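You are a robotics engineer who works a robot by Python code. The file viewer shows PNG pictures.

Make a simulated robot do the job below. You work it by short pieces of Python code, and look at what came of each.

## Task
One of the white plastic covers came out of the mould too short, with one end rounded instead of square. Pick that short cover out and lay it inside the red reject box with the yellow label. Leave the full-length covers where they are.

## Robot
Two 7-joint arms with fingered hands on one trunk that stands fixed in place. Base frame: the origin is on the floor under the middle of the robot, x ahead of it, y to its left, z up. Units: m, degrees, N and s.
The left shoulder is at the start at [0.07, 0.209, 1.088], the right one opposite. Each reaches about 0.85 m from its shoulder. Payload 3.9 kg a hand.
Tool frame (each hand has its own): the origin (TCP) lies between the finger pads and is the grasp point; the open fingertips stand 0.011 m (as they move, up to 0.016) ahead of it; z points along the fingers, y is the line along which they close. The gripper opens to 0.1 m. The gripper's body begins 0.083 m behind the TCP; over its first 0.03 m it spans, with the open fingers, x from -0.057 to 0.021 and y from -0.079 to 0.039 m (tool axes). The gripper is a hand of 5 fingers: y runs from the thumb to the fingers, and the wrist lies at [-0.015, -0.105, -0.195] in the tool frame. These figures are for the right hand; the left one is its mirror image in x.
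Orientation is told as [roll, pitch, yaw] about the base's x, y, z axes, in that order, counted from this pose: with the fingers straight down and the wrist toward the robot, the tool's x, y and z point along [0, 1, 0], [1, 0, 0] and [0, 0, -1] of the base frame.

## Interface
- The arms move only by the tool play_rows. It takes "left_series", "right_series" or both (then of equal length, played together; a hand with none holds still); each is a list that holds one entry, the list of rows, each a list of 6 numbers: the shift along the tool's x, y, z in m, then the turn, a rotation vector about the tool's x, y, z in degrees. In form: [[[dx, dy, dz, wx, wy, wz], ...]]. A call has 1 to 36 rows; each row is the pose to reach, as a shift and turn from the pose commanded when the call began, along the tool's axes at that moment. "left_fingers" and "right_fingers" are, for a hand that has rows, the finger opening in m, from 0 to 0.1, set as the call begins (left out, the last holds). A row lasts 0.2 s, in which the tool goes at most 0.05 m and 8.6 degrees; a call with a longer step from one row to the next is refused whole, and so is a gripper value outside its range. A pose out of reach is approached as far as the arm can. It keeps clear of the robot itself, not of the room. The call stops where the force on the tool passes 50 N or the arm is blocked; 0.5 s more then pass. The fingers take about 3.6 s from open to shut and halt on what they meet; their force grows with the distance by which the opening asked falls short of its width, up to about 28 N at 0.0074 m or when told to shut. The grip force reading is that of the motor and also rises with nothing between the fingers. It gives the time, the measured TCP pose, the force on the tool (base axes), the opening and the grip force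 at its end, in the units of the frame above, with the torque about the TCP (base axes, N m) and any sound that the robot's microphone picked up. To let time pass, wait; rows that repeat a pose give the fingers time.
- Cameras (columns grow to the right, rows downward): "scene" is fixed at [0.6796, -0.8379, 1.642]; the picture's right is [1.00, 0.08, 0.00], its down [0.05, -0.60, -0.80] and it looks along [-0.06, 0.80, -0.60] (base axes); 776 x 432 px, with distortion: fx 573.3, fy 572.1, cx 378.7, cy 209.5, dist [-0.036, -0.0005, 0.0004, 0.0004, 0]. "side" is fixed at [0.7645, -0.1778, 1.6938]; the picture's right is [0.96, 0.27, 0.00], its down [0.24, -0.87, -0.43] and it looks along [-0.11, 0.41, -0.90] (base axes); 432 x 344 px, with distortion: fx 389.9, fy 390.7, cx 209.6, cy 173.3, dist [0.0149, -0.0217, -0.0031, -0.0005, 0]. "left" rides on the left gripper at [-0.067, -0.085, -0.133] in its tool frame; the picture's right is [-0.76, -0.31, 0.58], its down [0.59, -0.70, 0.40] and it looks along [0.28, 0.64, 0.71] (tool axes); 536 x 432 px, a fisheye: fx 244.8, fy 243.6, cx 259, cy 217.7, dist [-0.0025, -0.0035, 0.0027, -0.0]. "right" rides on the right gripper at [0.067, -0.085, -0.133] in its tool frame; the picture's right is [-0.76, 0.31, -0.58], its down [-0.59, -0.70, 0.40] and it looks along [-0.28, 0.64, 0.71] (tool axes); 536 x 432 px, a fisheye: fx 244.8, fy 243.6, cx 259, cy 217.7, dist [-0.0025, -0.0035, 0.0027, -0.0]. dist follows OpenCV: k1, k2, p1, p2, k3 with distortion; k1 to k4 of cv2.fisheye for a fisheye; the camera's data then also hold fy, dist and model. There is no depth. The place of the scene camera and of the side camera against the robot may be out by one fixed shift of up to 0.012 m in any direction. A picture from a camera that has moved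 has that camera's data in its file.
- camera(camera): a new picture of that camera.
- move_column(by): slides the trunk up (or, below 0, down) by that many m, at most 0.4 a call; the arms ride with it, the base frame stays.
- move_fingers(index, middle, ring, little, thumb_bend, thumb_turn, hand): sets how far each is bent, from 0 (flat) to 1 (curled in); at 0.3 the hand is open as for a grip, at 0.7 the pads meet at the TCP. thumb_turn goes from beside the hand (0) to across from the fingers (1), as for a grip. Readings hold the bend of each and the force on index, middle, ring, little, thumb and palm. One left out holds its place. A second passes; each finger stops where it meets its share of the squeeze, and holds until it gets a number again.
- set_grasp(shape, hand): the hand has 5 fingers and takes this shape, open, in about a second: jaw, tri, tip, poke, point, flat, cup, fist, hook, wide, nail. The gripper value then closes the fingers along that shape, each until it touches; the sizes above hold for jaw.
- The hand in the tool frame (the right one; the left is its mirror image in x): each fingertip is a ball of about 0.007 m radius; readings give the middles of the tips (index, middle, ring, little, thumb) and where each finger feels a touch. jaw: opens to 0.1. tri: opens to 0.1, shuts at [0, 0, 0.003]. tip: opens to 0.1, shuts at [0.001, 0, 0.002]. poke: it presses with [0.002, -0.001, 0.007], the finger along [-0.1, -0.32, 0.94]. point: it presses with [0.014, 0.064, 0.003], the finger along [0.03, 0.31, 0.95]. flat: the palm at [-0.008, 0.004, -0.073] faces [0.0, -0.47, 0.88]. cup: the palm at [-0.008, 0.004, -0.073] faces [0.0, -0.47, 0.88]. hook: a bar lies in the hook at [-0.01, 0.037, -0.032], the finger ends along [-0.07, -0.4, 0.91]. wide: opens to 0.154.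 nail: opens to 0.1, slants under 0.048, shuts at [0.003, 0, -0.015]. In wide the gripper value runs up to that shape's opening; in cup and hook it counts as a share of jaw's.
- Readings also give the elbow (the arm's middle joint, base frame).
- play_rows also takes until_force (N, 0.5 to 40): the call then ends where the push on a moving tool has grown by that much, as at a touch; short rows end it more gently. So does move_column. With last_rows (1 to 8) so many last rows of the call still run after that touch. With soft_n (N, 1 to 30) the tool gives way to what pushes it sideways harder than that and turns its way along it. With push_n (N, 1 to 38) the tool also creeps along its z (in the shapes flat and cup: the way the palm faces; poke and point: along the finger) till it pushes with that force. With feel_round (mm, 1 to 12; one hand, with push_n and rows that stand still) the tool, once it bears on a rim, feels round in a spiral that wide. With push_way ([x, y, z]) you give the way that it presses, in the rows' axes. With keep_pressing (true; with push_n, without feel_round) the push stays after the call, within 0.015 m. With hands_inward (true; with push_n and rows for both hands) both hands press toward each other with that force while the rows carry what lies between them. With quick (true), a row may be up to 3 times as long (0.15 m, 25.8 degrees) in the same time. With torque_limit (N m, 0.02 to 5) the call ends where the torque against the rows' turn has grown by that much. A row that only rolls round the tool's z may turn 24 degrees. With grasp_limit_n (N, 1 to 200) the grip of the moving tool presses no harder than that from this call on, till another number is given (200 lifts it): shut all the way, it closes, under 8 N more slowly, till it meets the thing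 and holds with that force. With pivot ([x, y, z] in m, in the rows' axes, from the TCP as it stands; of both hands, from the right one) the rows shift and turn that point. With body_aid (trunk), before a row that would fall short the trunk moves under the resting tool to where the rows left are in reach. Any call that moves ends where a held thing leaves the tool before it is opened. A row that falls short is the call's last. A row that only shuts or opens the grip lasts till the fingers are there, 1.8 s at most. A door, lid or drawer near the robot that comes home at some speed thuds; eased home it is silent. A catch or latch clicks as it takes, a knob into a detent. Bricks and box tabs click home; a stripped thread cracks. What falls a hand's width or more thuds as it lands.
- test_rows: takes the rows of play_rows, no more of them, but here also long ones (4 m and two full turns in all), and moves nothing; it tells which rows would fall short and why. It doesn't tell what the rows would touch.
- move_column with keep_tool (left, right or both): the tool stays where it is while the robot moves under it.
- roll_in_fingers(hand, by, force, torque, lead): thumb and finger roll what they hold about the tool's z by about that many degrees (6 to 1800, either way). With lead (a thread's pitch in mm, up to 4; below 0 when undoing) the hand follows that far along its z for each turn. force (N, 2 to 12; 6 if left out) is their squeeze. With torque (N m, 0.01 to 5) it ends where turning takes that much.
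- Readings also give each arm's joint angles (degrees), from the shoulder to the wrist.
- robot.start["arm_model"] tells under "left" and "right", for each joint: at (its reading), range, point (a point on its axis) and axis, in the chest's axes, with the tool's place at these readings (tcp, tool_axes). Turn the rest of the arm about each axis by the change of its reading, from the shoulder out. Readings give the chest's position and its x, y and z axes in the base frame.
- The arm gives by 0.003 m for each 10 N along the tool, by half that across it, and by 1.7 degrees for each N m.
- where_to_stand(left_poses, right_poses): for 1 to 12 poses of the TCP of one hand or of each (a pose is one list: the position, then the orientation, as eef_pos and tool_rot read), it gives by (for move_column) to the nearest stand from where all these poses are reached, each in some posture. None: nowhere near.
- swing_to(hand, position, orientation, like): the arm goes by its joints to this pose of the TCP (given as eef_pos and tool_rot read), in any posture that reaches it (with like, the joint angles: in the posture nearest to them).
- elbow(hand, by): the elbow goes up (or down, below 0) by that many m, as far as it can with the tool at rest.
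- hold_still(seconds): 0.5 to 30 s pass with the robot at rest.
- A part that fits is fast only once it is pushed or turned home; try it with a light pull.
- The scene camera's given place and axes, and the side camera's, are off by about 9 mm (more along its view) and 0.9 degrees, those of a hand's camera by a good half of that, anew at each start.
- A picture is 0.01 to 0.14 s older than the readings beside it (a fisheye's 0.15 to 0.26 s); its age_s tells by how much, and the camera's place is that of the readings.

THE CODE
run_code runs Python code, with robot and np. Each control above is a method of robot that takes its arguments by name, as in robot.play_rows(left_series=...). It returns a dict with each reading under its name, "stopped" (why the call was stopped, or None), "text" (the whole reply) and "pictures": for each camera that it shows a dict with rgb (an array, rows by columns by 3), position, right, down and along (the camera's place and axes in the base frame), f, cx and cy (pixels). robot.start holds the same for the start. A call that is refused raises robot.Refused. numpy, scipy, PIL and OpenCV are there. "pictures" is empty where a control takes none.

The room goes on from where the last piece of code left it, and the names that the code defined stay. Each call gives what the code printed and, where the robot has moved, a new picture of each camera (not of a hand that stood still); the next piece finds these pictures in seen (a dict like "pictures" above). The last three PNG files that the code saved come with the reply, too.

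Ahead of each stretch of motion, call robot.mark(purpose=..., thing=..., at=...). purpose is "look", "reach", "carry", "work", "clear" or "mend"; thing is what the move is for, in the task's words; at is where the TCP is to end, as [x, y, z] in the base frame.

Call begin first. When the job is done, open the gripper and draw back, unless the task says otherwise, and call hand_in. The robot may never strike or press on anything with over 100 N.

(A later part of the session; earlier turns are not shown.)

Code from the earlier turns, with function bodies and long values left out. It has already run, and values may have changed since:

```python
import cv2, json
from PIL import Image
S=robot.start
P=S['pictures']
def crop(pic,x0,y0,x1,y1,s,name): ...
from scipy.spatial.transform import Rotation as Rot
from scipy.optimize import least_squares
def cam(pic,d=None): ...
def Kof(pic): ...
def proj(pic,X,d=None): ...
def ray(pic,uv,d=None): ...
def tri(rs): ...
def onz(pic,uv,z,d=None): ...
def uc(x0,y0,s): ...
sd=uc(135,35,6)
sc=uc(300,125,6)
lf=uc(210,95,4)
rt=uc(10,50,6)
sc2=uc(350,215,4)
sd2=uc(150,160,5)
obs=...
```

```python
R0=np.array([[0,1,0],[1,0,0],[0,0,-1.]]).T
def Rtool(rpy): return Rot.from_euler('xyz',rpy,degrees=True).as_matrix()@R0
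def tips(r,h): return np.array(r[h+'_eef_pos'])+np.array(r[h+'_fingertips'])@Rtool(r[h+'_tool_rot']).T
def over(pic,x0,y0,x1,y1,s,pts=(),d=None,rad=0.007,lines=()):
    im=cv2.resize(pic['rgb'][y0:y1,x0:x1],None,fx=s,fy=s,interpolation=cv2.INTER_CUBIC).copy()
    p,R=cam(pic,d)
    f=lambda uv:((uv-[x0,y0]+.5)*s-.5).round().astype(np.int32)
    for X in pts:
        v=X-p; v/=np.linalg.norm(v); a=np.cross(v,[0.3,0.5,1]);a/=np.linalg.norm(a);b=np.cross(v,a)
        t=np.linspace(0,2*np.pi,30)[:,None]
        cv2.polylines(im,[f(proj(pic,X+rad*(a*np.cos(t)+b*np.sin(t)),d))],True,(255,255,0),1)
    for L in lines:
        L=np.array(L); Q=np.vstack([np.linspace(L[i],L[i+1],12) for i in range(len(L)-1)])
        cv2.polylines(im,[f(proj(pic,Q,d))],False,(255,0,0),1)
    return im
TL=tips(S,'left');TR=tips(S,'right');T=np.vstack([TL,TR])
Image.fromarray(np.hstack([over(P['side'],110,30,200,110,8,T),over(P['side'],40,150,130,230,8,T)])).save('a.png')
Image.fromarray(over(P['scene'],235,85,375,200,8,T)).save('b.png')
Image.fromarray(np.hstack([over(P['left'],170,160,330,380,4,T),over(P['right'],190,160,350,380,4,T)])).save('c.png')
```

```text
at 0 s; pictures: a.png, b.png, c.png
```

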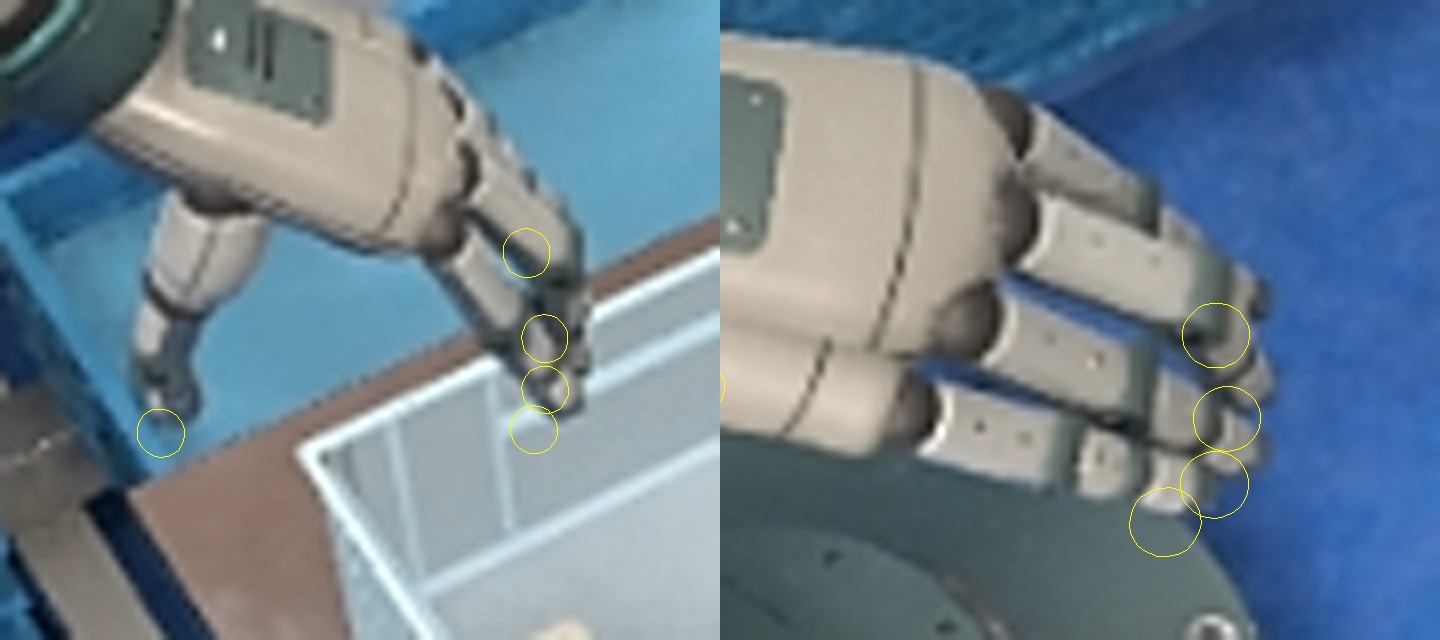

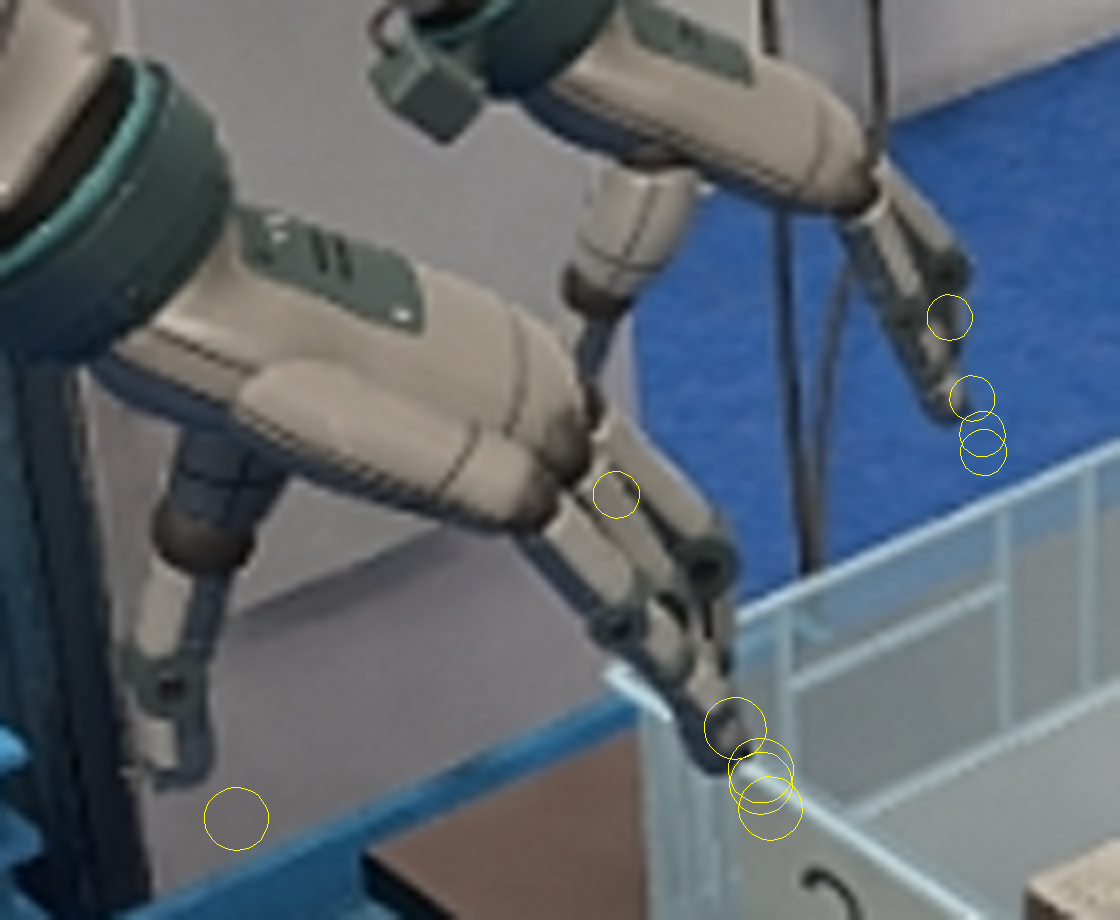

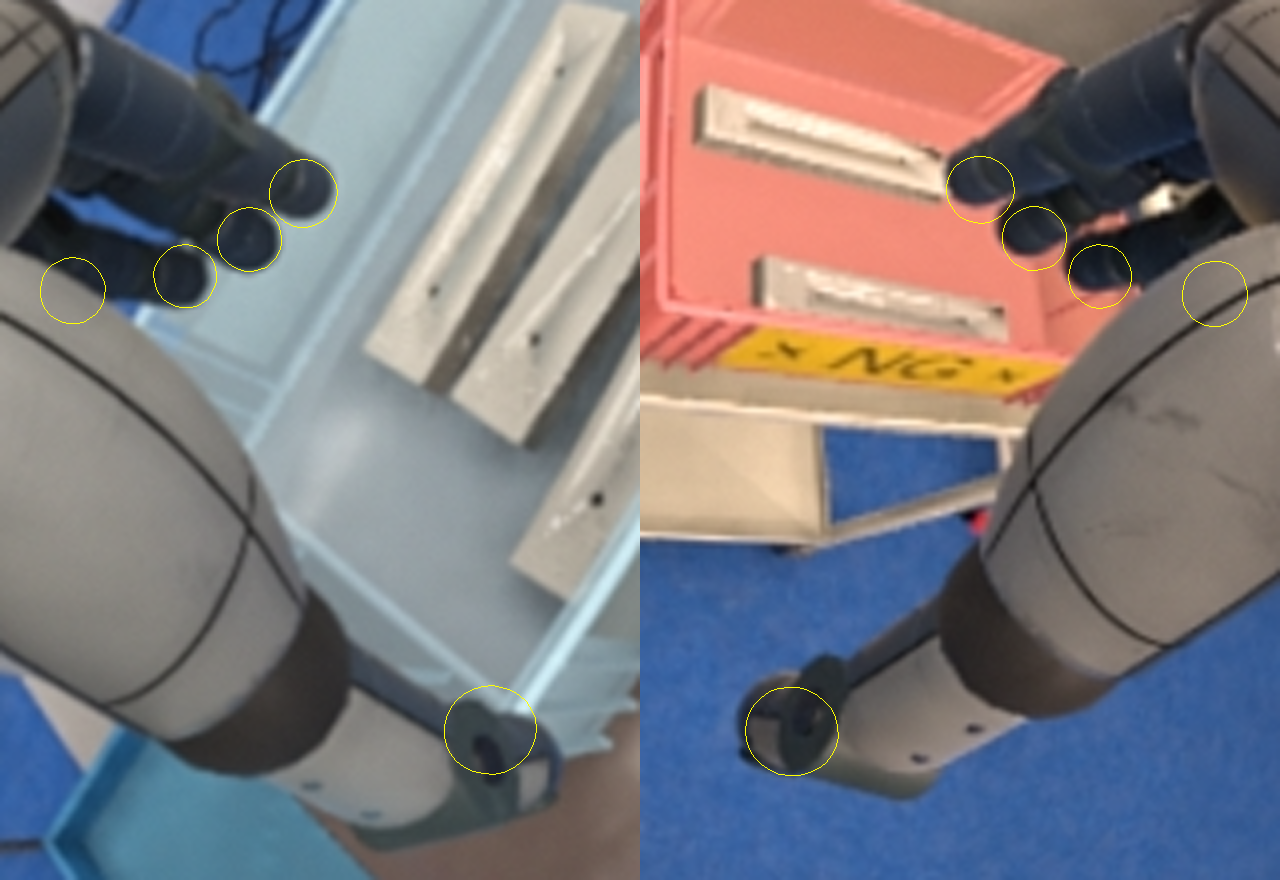

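```python
rt2=uc(170,130,7);lf2=uc(355,5,6)
obs['rh1'].update(right=rt2(337,425),left=lf2(397,601))
obs['rh2'].update(right=rt2(599,491),left=lf2(458,403))
obs['rrim'].update(right=rt2(172,748),left=lf2(918,775))
obs.update({
'rf_f1':dict(right=rt2(258,360),side=sd2(511,323),scene=sc2(403,245)),
'rf_n1':dict(right=rt2(250,455),side=sd2(445,358),scene=sc2(354,274)),
'rf_f2':dict(left=lf2(427,351),side=sd2(729,660),scene=sc2(674,436)),
'rf_n2':dict(left=lf2(519,358),side=sd2(665,700),scene=sc2(627,473)),
'rnh1':dict(left=lf2(736,588),side=sd2(363,591),right=rt2(445,733)),
'rnh2':dict(left=lf2(757,394),side=sd2(492,816),right=rt2(703,770)),
'rn_f1':dict(left=lf2(669,652),side=sd2(358,507),right=rt2(356,659),scene=sc2(313,381)),
'rn_n1':dict(left=lf2(780,682),side=sd2(292,545)),
'rn_f2':dict(left=lf2(719,337),side=sd2(567,875),right=rt2(779,745),scene=sc2(592,606)),
})
a=uc(170,160,4);b=uc(190,160,4);c=uc(235,85,8);e=uc(110,30,8);g=uc(40,150,8)
known=[('left',TL[0],a(305,191),1),('left',TL[1],a(250,238),1),('left',TL[2],a(180,277),1),('left',TL[4],a(513,757),3),
('right',TR[0],b(338,172),1),('right',TR[1],b(390,224),1),('right',TR[2],b(455,260),1),('right',TR[4],b(141,715),3),
('scene',TR[4],c(182,756),1.2),('scene',TL[0],c(947,400),1.2),('side',TL[4],e(175,403),1.2),('side',TL[0],e(555,398),1.2),('side',TR[2],g(515,443),1.5)]
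cams=['scene','side','left','right'];keys=list(obs)
X0=np.array([tri([ray(P[c],uv) for c,uv in obs[k].items()]) for k in keys])
sig={'scene':(0.008,0.6),'side':(0.008,0.6),'left':(0.003,0.35),'right':(0.003,0.35)}
def res(x):
    D={c:x[6*i:6*i+6] for i,c in enumerate(cams)};X=x[24:].reshape(-1,3);r=[]
    for c in cams:
        idx=[i for i,k in enumerate(keys) if c in obs[k]]
        r+=list(((proj(P[c],X[idx],D[c])-np.array([obs[keys[i]][c] for i in idx]))/0.4).ravel())
        r+=list(D[c][:3]/sig[c][0])+list(np.degrees(D[c][3:])/sig[c][1])
    for c,Q,uv,s in known: r+=list((proj(P[c],Q,D[c])[0]-uv)/s)
    for grp in (['f_n1','f_f1','f_f2','f_n2','n_f1','n_f2'],['rf_f1','rf_n1','rf_f2','rf_n2','rn_f1','rn_n1','rn_f2']):
        z=np.array([X[keys.index(k),2] for k in grp]); r+=list((z-z.mean())/0.0007)
    return np.array(r)
sol=least_squares(res,np.r_[np.zeros(24),X0.ravel()],loss='soft_l1',x_scale=0.01)
D={c:sol.x[6*i:6*i+6] for i,c in enumerate(cams)};XX=dict(zip(keys,sol.x[24:].reshape(-1,3)))
for c in cams: print(c,D[c][:3].round(4),np.degrees(D[c][3:]).round(2))
for k in keys: print(k,XX[k].round(4),{c:(proj(P[c],XX[k],D[c])[0]-uv).round(1).tolist() for c,uv in obs[k].items()})
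for c,Q,uv,s in known: print(c,(proj(P[c],Q,D[c])[0]-uv).round(1))
C=np.linalg.inv(sol.jac.T@sol.jac);print(np.sqrt(np.diag(C))[24:27])
```

```text
scene [ 0.0042 -0.0053 -0.0145] [ 0.16 -0.5  -0.08]
side [-0.0074 -0.0021 -0.0104] [-0.   -0.2   0.22]
left [ 0.0055  0.0054 -0.0065] [0.04 0.14 0.06]
right [-0.0013 -0.0015  0.0005] [-0.27  0.23 -0.3 ]
sh [0.5878 0.4193 0.7213] {'side': [0.2, 0.1], 'scene': [0.0, -0.5], 'left': [0.1, 0.2], 'right': [0.1, 0.1]}
fh1 [0.6266 0.4642 0.7212] {'side': [0.0, -0.1], 'scene': [0.1, -0.1], 'left': [0.3, 0.1], 'right': [-0.0, -0.2]}
fh2 [0.716  0.3841 0.7215] {'side': [-0.0, 0.1], 'scene': [0.1, -0.3], 'left': [0.0, 0.0], 'right': [-0.1, 0.2]}
nh1 [0.5146 0.4037 0.7205] {'side': [-0.1, 0.1], 'left': [-0.1, -0.0]}
nh2 [0.6054 0.3244 0.7211] {'side': [0.0, -0.0], 'left': [0.0, 0.0]}
s_n [0.5464 0.4333 0.7199] {'side': [-0.4, 0.1], 'scene': [0.1, 0.2], 'left': [-0.2, -0.1], 'right': [-0.1, 0.0]}
s_f [0.575  0.4621 0.7204] {'side': [-0.1, -0.1], 'scene': [0.0, 0.1], 'left': [0.0, -0.2], 'right': [-0.4, -0.0]}
f_n1 [0.5846 0.4764 0.7195] {'side': [-0.1, -0.0], 'scene': [0.1, -0.1], 'left': [0.0, 0.0], 'right': [0.1, 0.1]}
f_f1 [0.6117 0.5053 0.7197] {'side': [0.3, 0.3], 'scene': [-0.1, -0.1], 'left': [0.2, 0.2], 'right': [-0.0, -0.3]}
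f_f2 [0.7583 0.3742 0.7195] {'side': [0.0, -0.2], 'left': [-0.0, -0.3], 'right': [-0.3, 0.3]}
f_n2 [0.7318 0.3439 0.7199] {'side': [0.3, -0.1], 'left': [0.1, 0.5], 'right': [0.2, 0.1]}
n_f1 [0.4982 0.4426 0.7195] {'side': [-0.1, -0.2], 'left': [0.0, -0.1]}
n_f2 [0.6475 0.3148 0.7195] {'side': [-0.1, -0.2], 'left': [-0.1, -0.3], 'right': [-0.1, 0.6]}
brim [0.4062 0.4316 0.7978] {'side': [0.1, 0.3], 'scene': [-0.2, 0.1], 'right': [-0.1, -0.2]}
tab [0.8939 0.4393 0.6937] {'side': [0.2, 0.1], 'scene': [-0.2, -0.0]}
rh1 [0.7944 0.1133 0.7006] {'side': [-0.2, -0.1], 'scene': [0.0, 0.0], 'right': [0.8, -0.0], 'left': [-0.1, 0.2]}
rh2 [0.8816 0.0298 0.7013] {'side': [-0.3, 0.1], 'scene': [0.2, -0.2], 'right': [0.1, 0.3], 'left': [-0.2, 0.1]}
rrim [0.6023 0.0516 0.7784] {'side': [-0.2, -0.1], 'scene': [0.1, 0.1], 'right': [0.1, -0.3], 'left': [0.1, 0.1]}
rf_f1 [0.7818 0.1532 0.6997] {'right': [-0.1, -0.0], 'side': [-0.1, 0.1], 'scene': [0.1, 0.0]}
rf_n1 [0.7526 0.1254 0.6997] {'right': [0.0, -1.1], 'side': [-0.2, 0.0], 'scene': [-0.0, 0.3]}
rf_f2 [0.9237 0.0161 0.6995] {'left': [0.2, -0.3], 'side': [0.2, -0.2], 'scene': [-0.1, 0.1]}
rf_n2 [ 0.8964 -0.0121  0.6998] {'left': [-0.1, 0.2], 'side': [-0.2, 0.2], 'scene': [0.1, -0.1]}
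rnh1 [ 0.7426 -0.0014  0.7005] {'left': [0.2, 0.4], 'side': [-0.0, 0.0], 'right': [0.4, -1.1]}
rnh2 [ 0.8282 -0.0852  0.7007] {'left': [-0.2, 0.1], 'side': [0.0, -0.2], 'right': [0.3, 0.4]}
rn_f1 [0.7298 0.0391 0.6997] {'left': [0.2, -0.1], 'side': [0.2, -0.3], 'right': [-0.0, -0.1], 'scene': [-0.1, 0.2]}
rn_n1 [0.7025 0.0111 0.6996] {'left': [0.0, -0.1], 'side': [-0.0, -0.0]}
rn_f2 [ 0.8696 -0.101   0.6996] {'left': [-0.1, -0.4], 'side': [0.7, 0.1], 'right': [-0.6, 0.5], 'scene': [-0.4, -0.0]}
left [-0.1 -0.3]
left [-0.4  0. ]
left [ 0.2 -0. ]
left [-1.9  0.9]
right [-0.7  0.5]
right [-0.1 -0.2]
right [-0.   0.2]
right [ 1.5 -1.1]
scene [ 0.5 -0.4]
scene [-0.3  1.1]
side [0.5 0.1]
side [0.1 0.6]
side [-0.3  2.2]
[0.00171098 0.00197766 0.00325278]
at 0 s; pictures: none, as the robot has not moved
```

```python
def ortho(pic,d,c,yaw,z,w,h,ppm,grid=0.02):
    # image right = u (along cover, toward +x,-y), image up = v (across, away)
    v=np.array([np.cos(np.radians(yaw)),np.sin(np.radians(yaw)),0]);u=np.array([v[1],-v[0],0])
    W=int(w*ppm);H=int(h*ppm)
    uu,vv=np.meshgrid((np.arange(W)-W/2)/ppm,-(np.arange(H)-H/2)/ppm)
    X=np.array([c[0],c[1],z])+uu[...,None]*u+vv[...,None]*v
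    m=proj(pic,X.reshape(-1,3),d).reshape(H,W,2).astype(np.float32)
    im=cv2.remap(pic['rgb'],m[...,0],m[...,1],cv2.INTER_CUBIC)
    o=im.copy()
    for k in range(-30,31):
        x=int(round(W/2+k*grid*ppm));y=int(round(H/2-k*grid*ppm))
        cv2.line(o,(x,0),(x,H),(255,0,0) if k==0 else (0,0,0),1);cv2.line(o,(0,y),(W,y),(255,0,0) if k==0 else (0,0,0),1)
    im=cv2.addWeighted(im,.75,o,.25,0)
    for k in range(-30,31):
        x=int(round(W/2+k*grid*ppm));y=int(round(H/2-k*grid*ppm))
        cv2.putText(im,str(int(round(k*grid*1000))),(x+2,12),0,.4,(200,0,0),1);cv2.putText(im,str(int(round(k*grid*1000))),(2,y-2),0,.4,(200,0,0),1)
    return im
c0=XX['sh']
Image.fromarray(ortho(P['side'],D['side'],c0,47,0.720,0.40,0.30,3000)).save('a.png')
Image.fromarray(ortho(P['left'],D['left'],c0,47,0.720,0.40,0.30,3000)).save('b.png')
Image.fromarray(np.vstack([ortho(P[c],D[c],c0,47,0.798,0.56,0.36,1600) for c in ('side','scene')])).save('c.png')
```

```text
at 0 s; pictures: a.png, b.png, c.png
```

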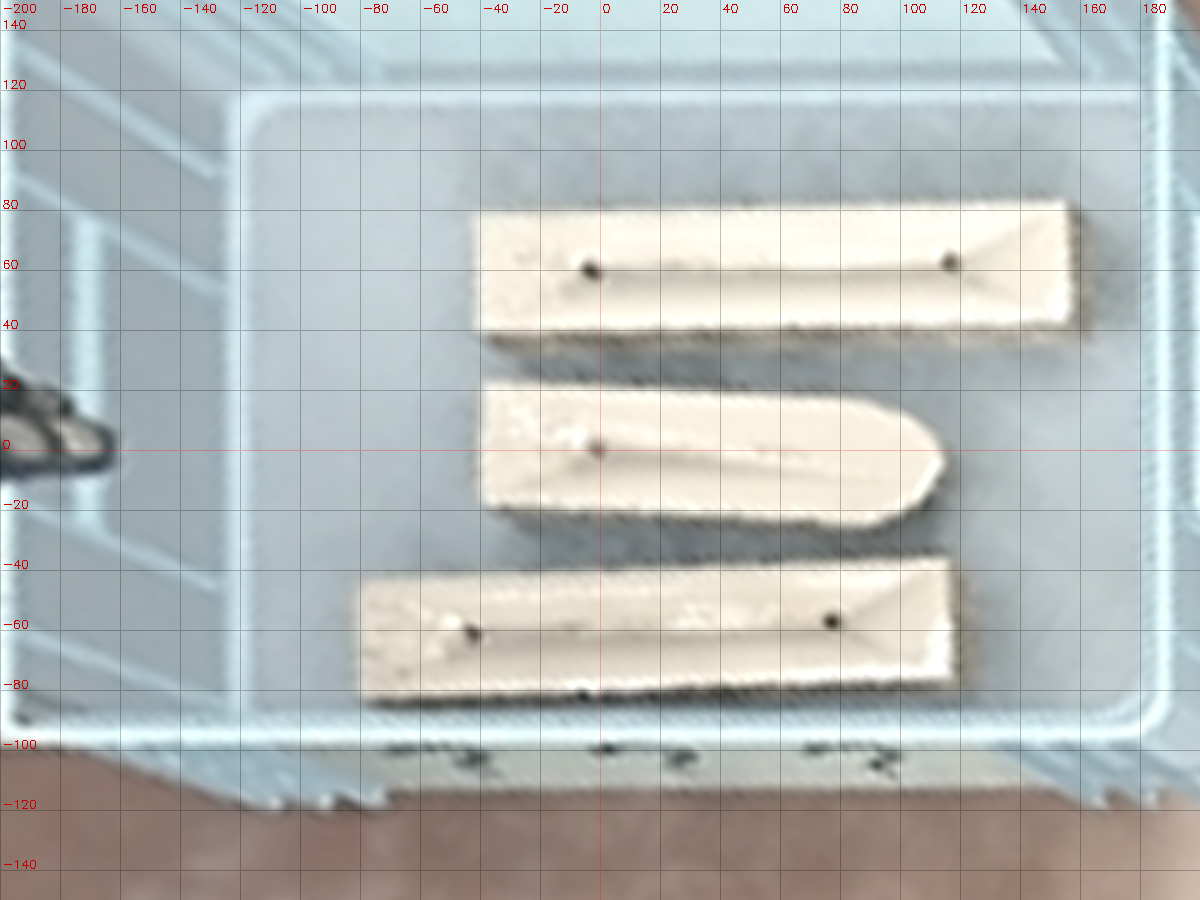

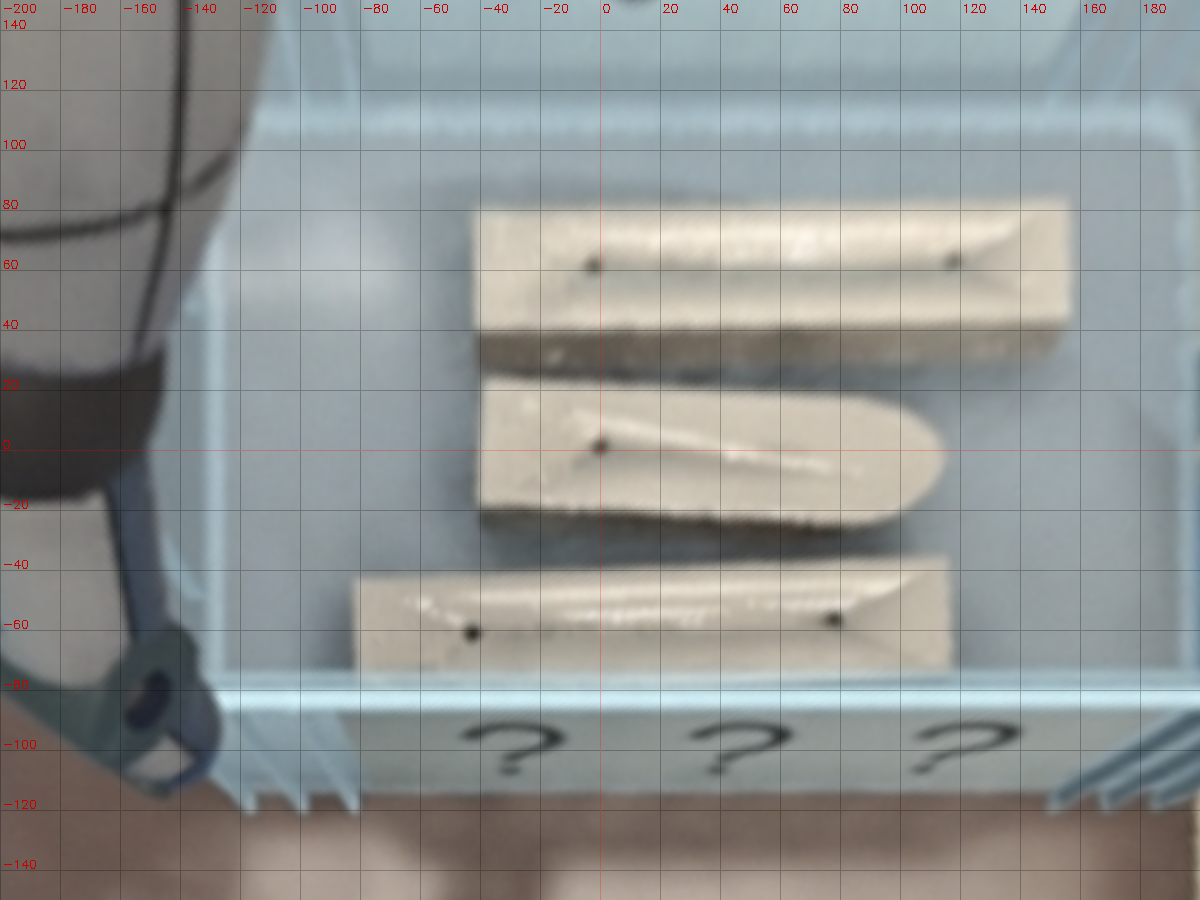

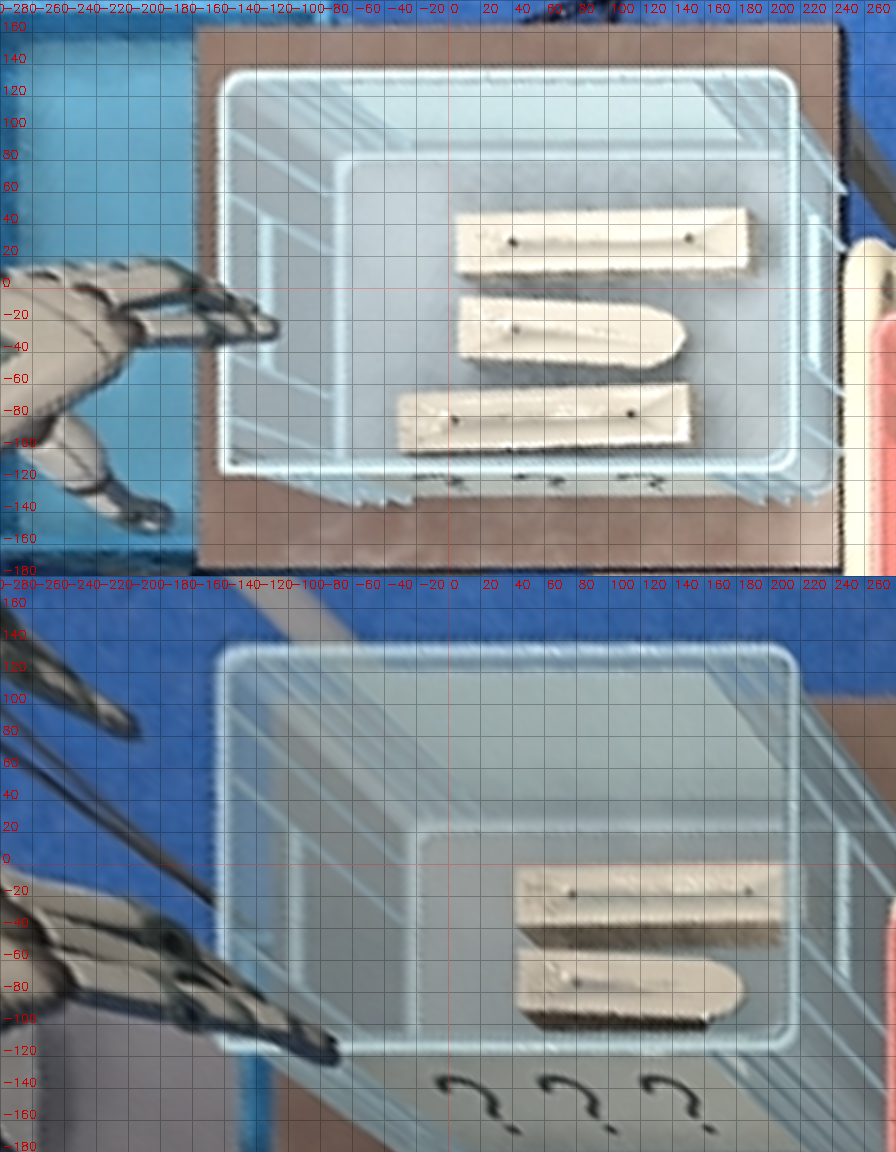

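```python
c1=np.array([0.78,0.05,0.7])
Image.fromarray(np.vstack([ortho(P[c],D[c],c1,47,0.683,0.60,0.40,1600) for c in ('side','scene')])).save('a.png')
Image.fromarray(np.vstack([ortho(P[c],D[c],c1,47,0.7784,0.60,0.40,1600) for c in ('side','scene')])).save('b.png')
def box(ks,h):
    Q=[XX[k] for k in ks]; L=[Q+[Q[0]],[q-[0,0,h] for q in Q+[Q[0]]]]+[[q,q-[0,0,h]] for q in Q]; return L
L=box(['f_n1','f_f1','f_f2','f_n2'],0.017)+box(['rf_n1','rf_f1','rf_f2','rf_n2'],0.017)
Image.fromarray(np.vstack([over(P['scene'],355,175,455,225,10,d=D['scene'],lines=L),over(P['scene'],430,270,530,345,10,d=D['scene'],lines=L)])).save('c.png')
```

```text
at 0 s; pictures: a.png, b.png, c.png
```

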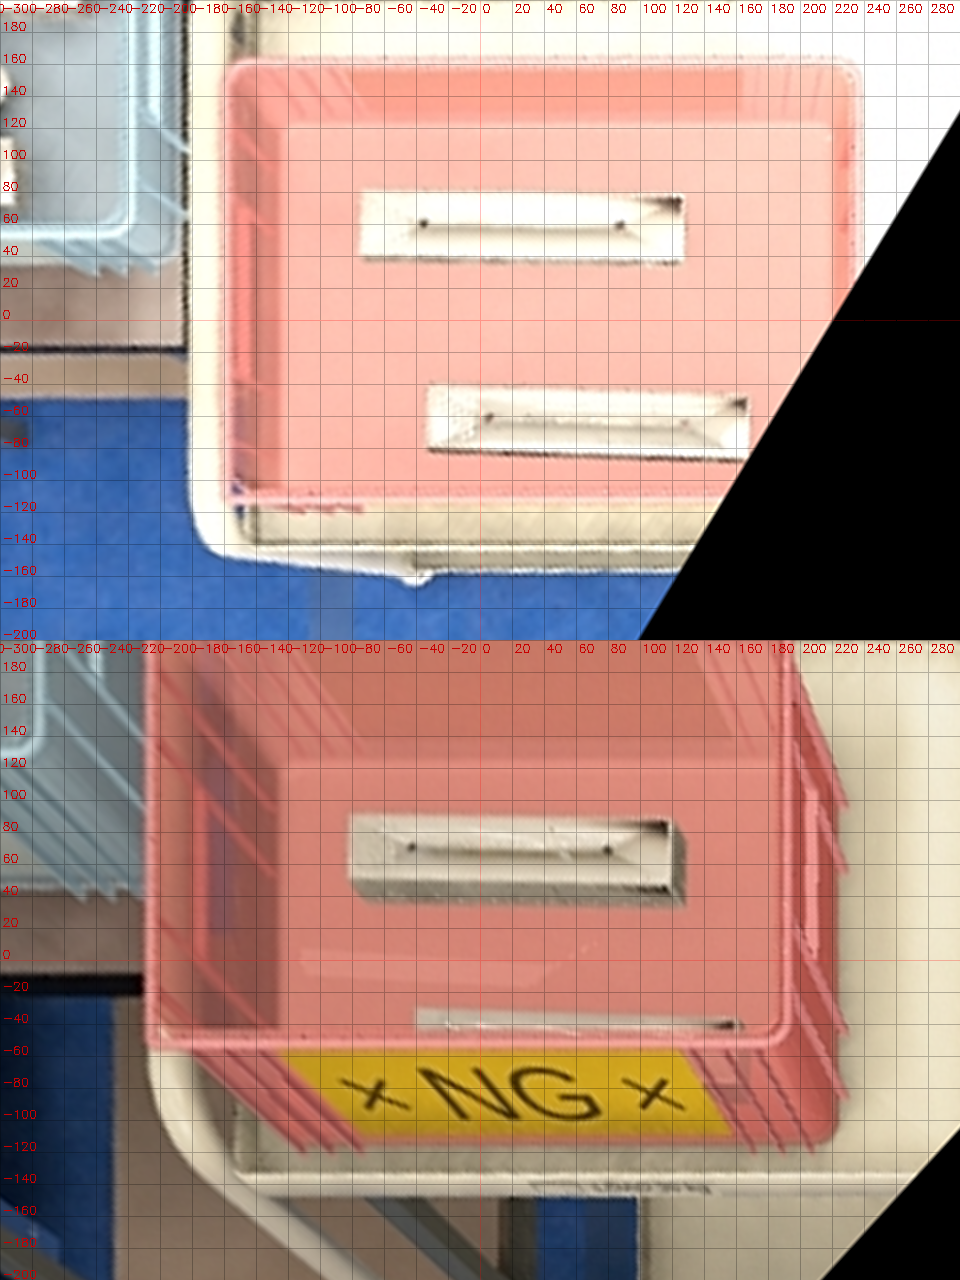

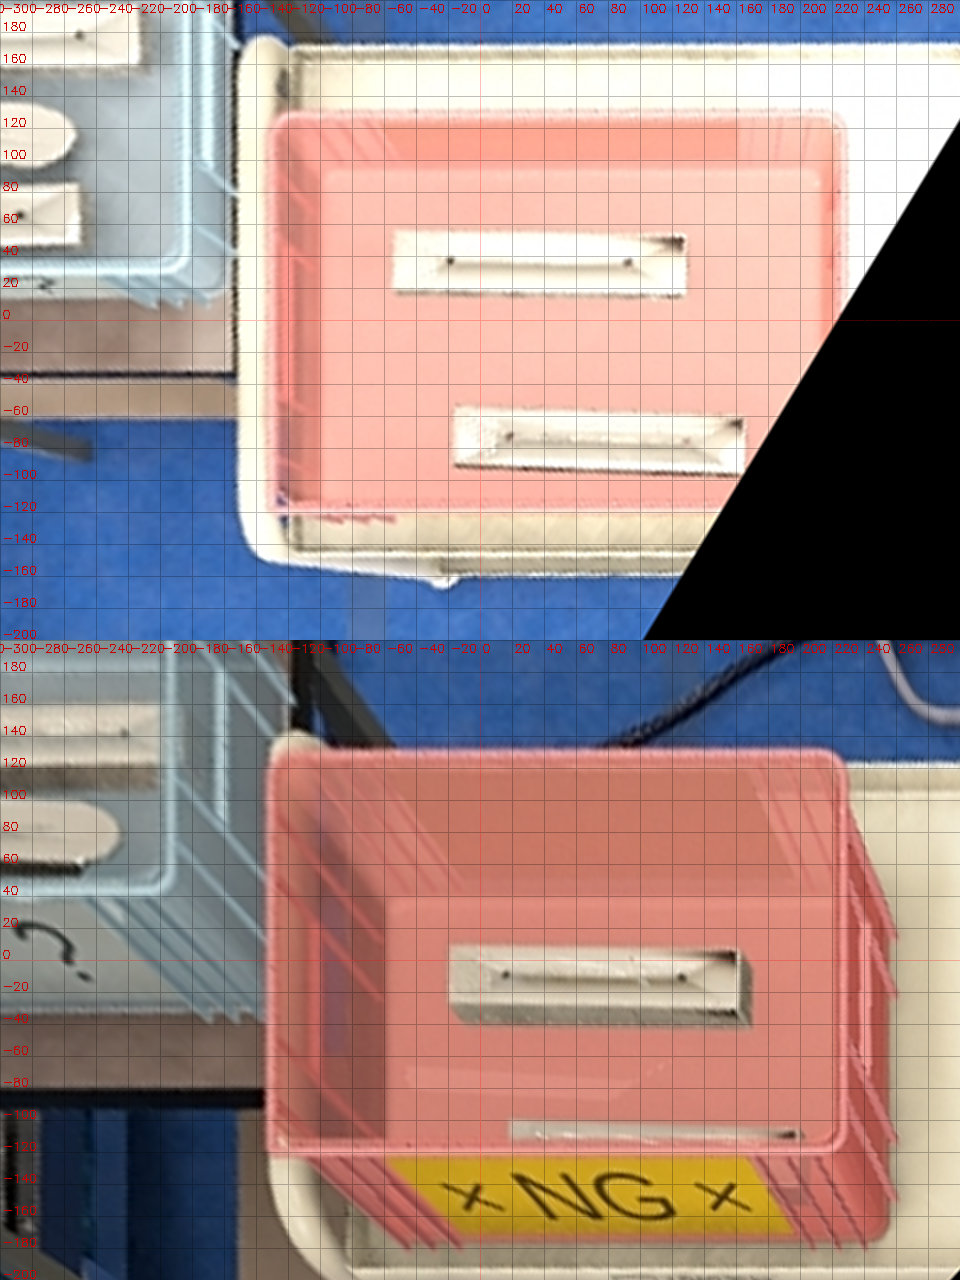

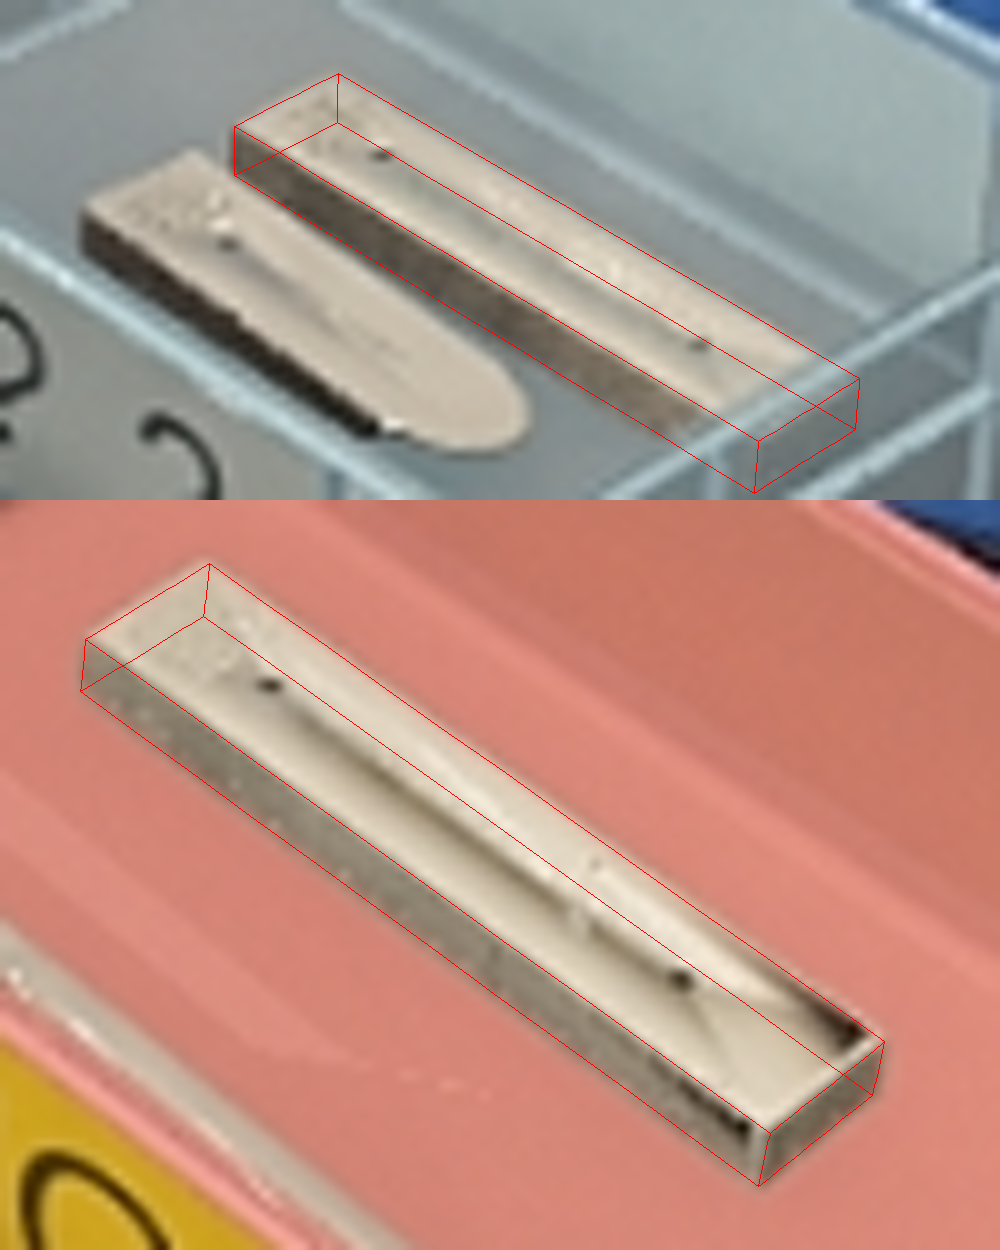

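```python
V=np.array([np.cos(np.radians(47)),np.sin(np.radians(47)),0]);U=np.array([V[1],-V[0],0])
def blue(u,v,z): return np.array([c0[0],c0[1],z])+u*U+v*V
def red(u,v,z): return np.array([c1[0],c1[1],z])+u*U+v*V
pick=blue(0.010,0,0.721)
for u,yaw in ((-0.062,45),(-0.04,45),(-0.02,45),(-0.062,38)):
    pl=red(u,-0.008,0.701)
    poses=[list(pick)+[0,0,44.2],list(pick+[0,0,.13])+[0,0,44.2],list(pl)+[0,0,yaw],list(pl+[0,0,.14])+[0,0,yaw]]
    poses=[[float(x) for x in p] for p in poses]
    print(u,yaw,pl.round(3),robot.where_to_stand(left_poses=poses)['text'])
print('right',robot.where_to_stand(right_poses=poses)['text'])
AM=S['arm_model']
def fk(h,q,chest):
    m=AM[h];R=np.eye(3);t=np.zeros(3);pts=[]
    for i in range(7):
        p=np.array(m['point'][i]);a=np.array(m['axis'][i]);a=a/np.linalg.norm(a)
        pts.append(R@p+t+chest)
        Ri=Rot.from_rotvec(a*np.radians(q[i]-m['at'][i])).as_matrix()
        t=t+R@(p-Ri@p);R=R@Ri
    return R@np.array(m['tcp'])+t+chest,R@np.array(m['tool_axes']).T,np.array(pts)
for e in (2,10,20,30,40,50,60):
    q=list(AM['left']['at']);q[3]=e;_,_,pts=fk('left',q,np.zeros(3));print(e,np.linalg.norm(pts[5]-pts[1]))
# tray stack corner
print(tri([ray(P['scene'],(236,178),D['scene']),ray(P['side'],(93,63),D['side'])]))
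Image.fromarray(cv2.resize(P['scene']['rgb'],None,fx=2,fy=2,interpolation=cv2.INTER_CUBIC)).save('a.png')
Image.fromarray(cv2.resize(P['side']['rgb'],None,fx=3,fy=3,interpolation=cv2.INTER_CUBIC)).save('b.png')
```

```text
-0.062 45 [0.729 0.086 0.701] by: None
-0.04 45 [0.745 0.071 0.701] by: None
-0.02 45 [0.76  0.058 0.701] by: None
-0.062 38 [0.729 0.086 0.701] by: None
right by: None
2 0.6259454162021384
10 0.6278098911363652
20 0.625865373399986
30 0.6191865131654031
40 0.6078250898897056
50 0.5918692837808142
60 0.5714431628608144
[0.14869963 0.56341427 0.66476227]
at 0 s; pictures: scene, side, a.png, b.png
```

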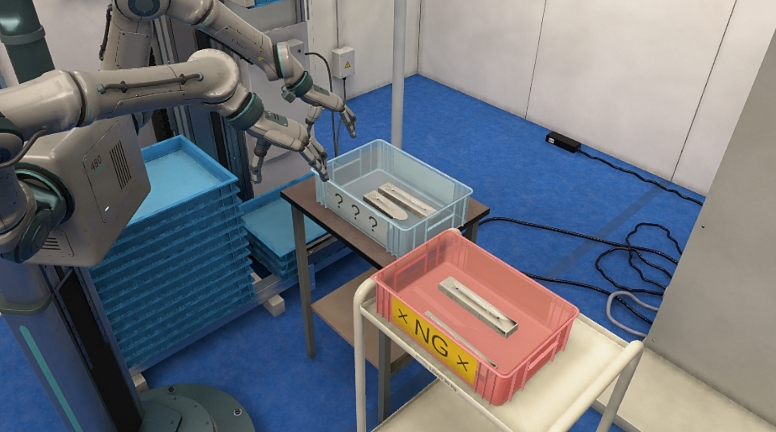

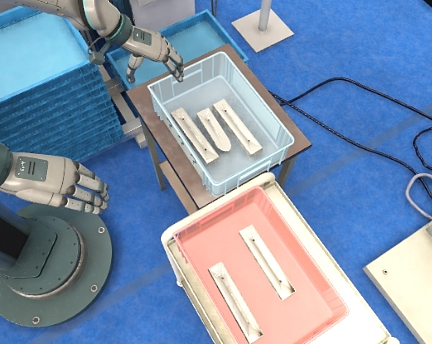

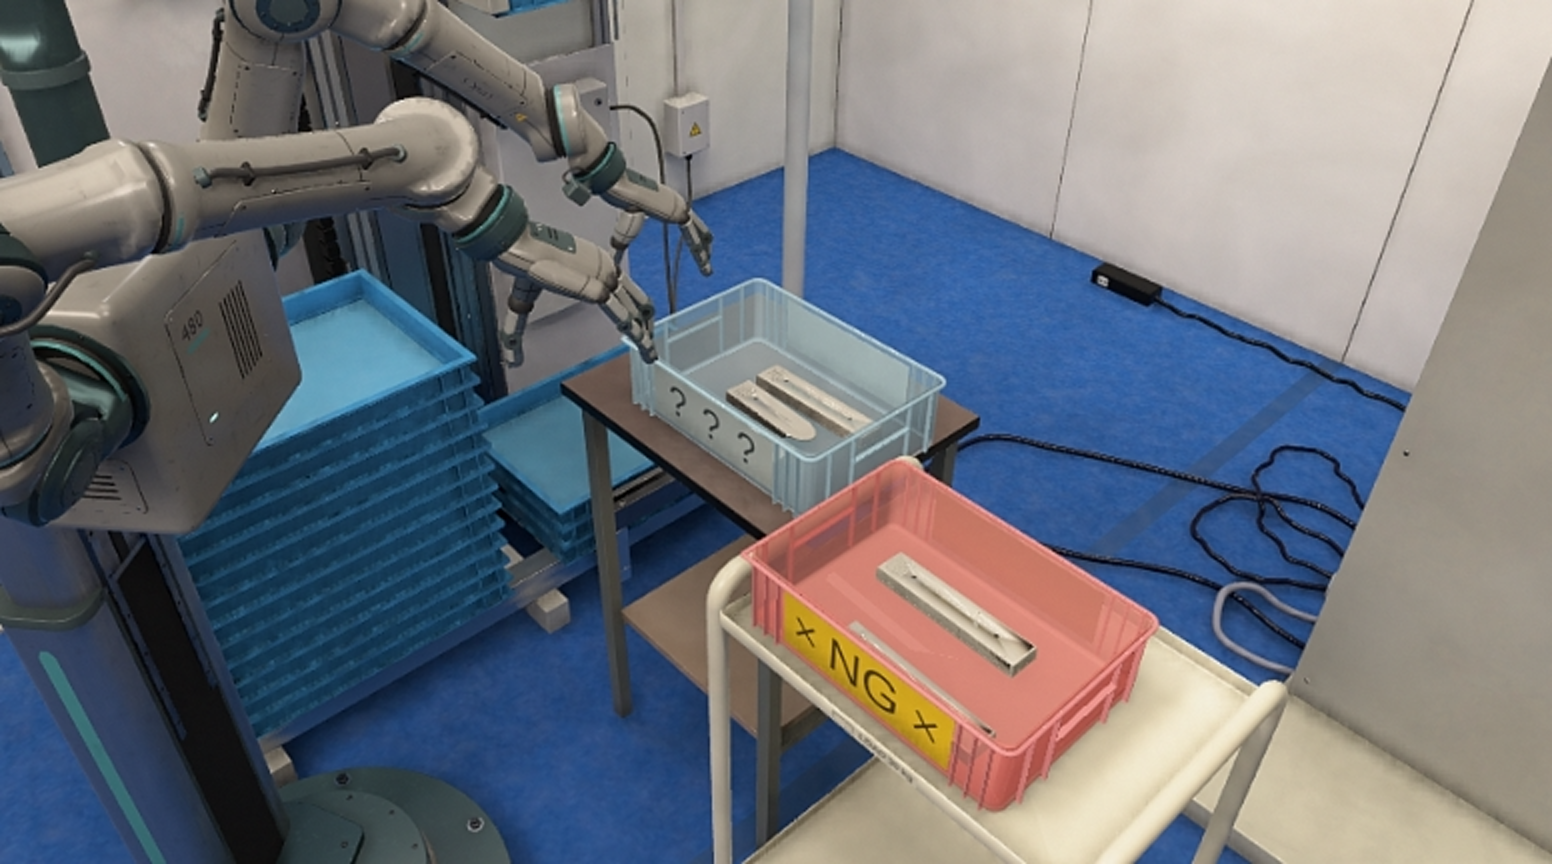

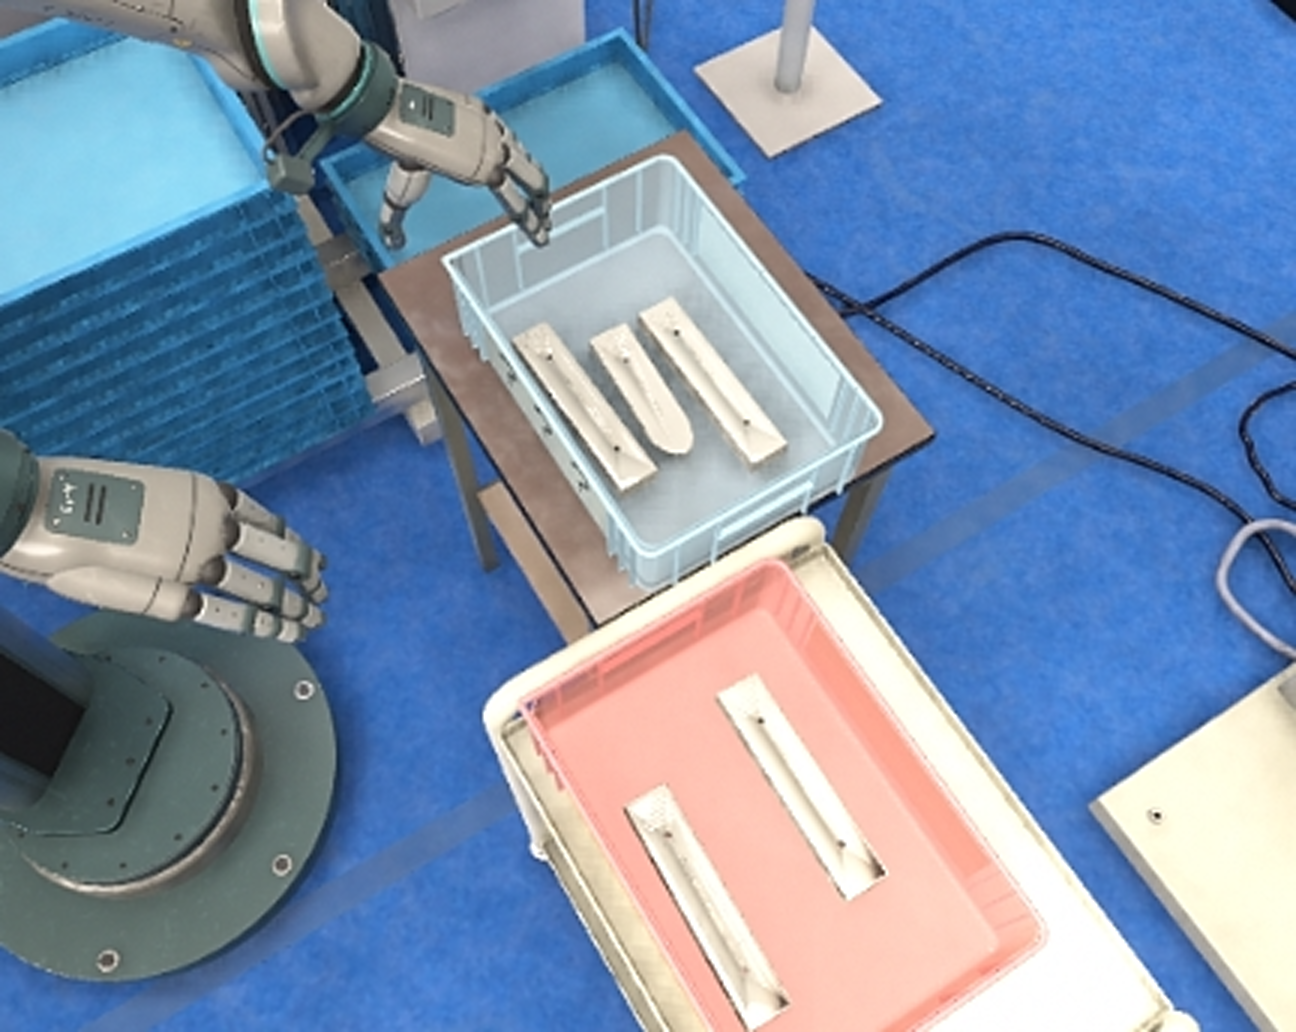

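```python
def wts(h,*ps):
    return robot.where_to_stand(**{h+'_poses':[[float(x) for x in list(p)+list(r)] for p,r in ps]})['text']
for h in ('left','right'):
    print(h,'pick',wts(h,(pick,[0,0,44.2])),wts(h,(pick+[0,0,.13],[0,0,44.2])))
    for yaw in (45,30,15,0,-43):
        pl=red(-0.062,-0.008,0.701)
        print(h,'place',yaw,wts(h,(pl,[0,0,yaw])),wts(h,(pl+[0,0,.13],[0,0,yaw])))
def rows_from(p0,Rm0,poses):
    return [[float(x) for x in np.r_[Rm0.T@(p-p0),Rot.from_matrix(Rm0.T@R).as_rotvec(degrees=True)]] for p,R in poses]
pL=np.array(S['left_eef_pos']);RL=Rtool(S['left_tool_rot'])
Rp=Rtool([0,0,44.2])
r=robot.test_rows(left_series=[rows_from(pL,RL,[(pick+[0,0,.13],Rp),(pick,Rp)])]);print(r['text'])
r=robot.test_rows(left_series=[rows_from(pL,RL,[(pick+[0,0,.13],Rp),(pick,Rp),(pick+[0,0,.13],Rp),(pl+[0,0,.14],Rp),(pl,Rp)])]);print(r['text'])
```

```text
left pick by: 0.0 by: 0.0
left place 45 by: None by: None
left place 30 by: -0.2 by: 0.0
left place 15 by: -0.2 by: 0.0
left place 0 by: -0.2 by: 0.0
left place -43 by: -0.2 by: -0.1
right pick by: None by: None
right place 45 by: None by: None
right place 30 by: None by: None
right place 15 by: None by: None
right place 0 by: None by: None
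right place -43 by: None by: None
every row is in reach
left fingertips at the last pose, as now bent (base frame): [[0.64, 0.447, 0.722], [0.629, 0.461, 0.718], [0.618, 0.473, 0.722], [0.605, 0.481, 0.743], [0.554, 0.373, 0.719]]
left hand would fall short: row 5 (row 5: the arm is stretched; short by 0.009 m and 0.0 degrees; the last pose is in reach with the trunk moved by -0.05 m; with body_aid the robot looks for a place from which the rows are in reach)
left fingertips at the last pose, as now bent (base frame): [[0.774, 0.121, 0.702], [0.763, 0.135, 0.698], [0.752, 0.147, 0.702], [0.739, 0.155, 0.723], [0.689, 0.047, 0.699]]
at 0 s; pictures: scene, side
```

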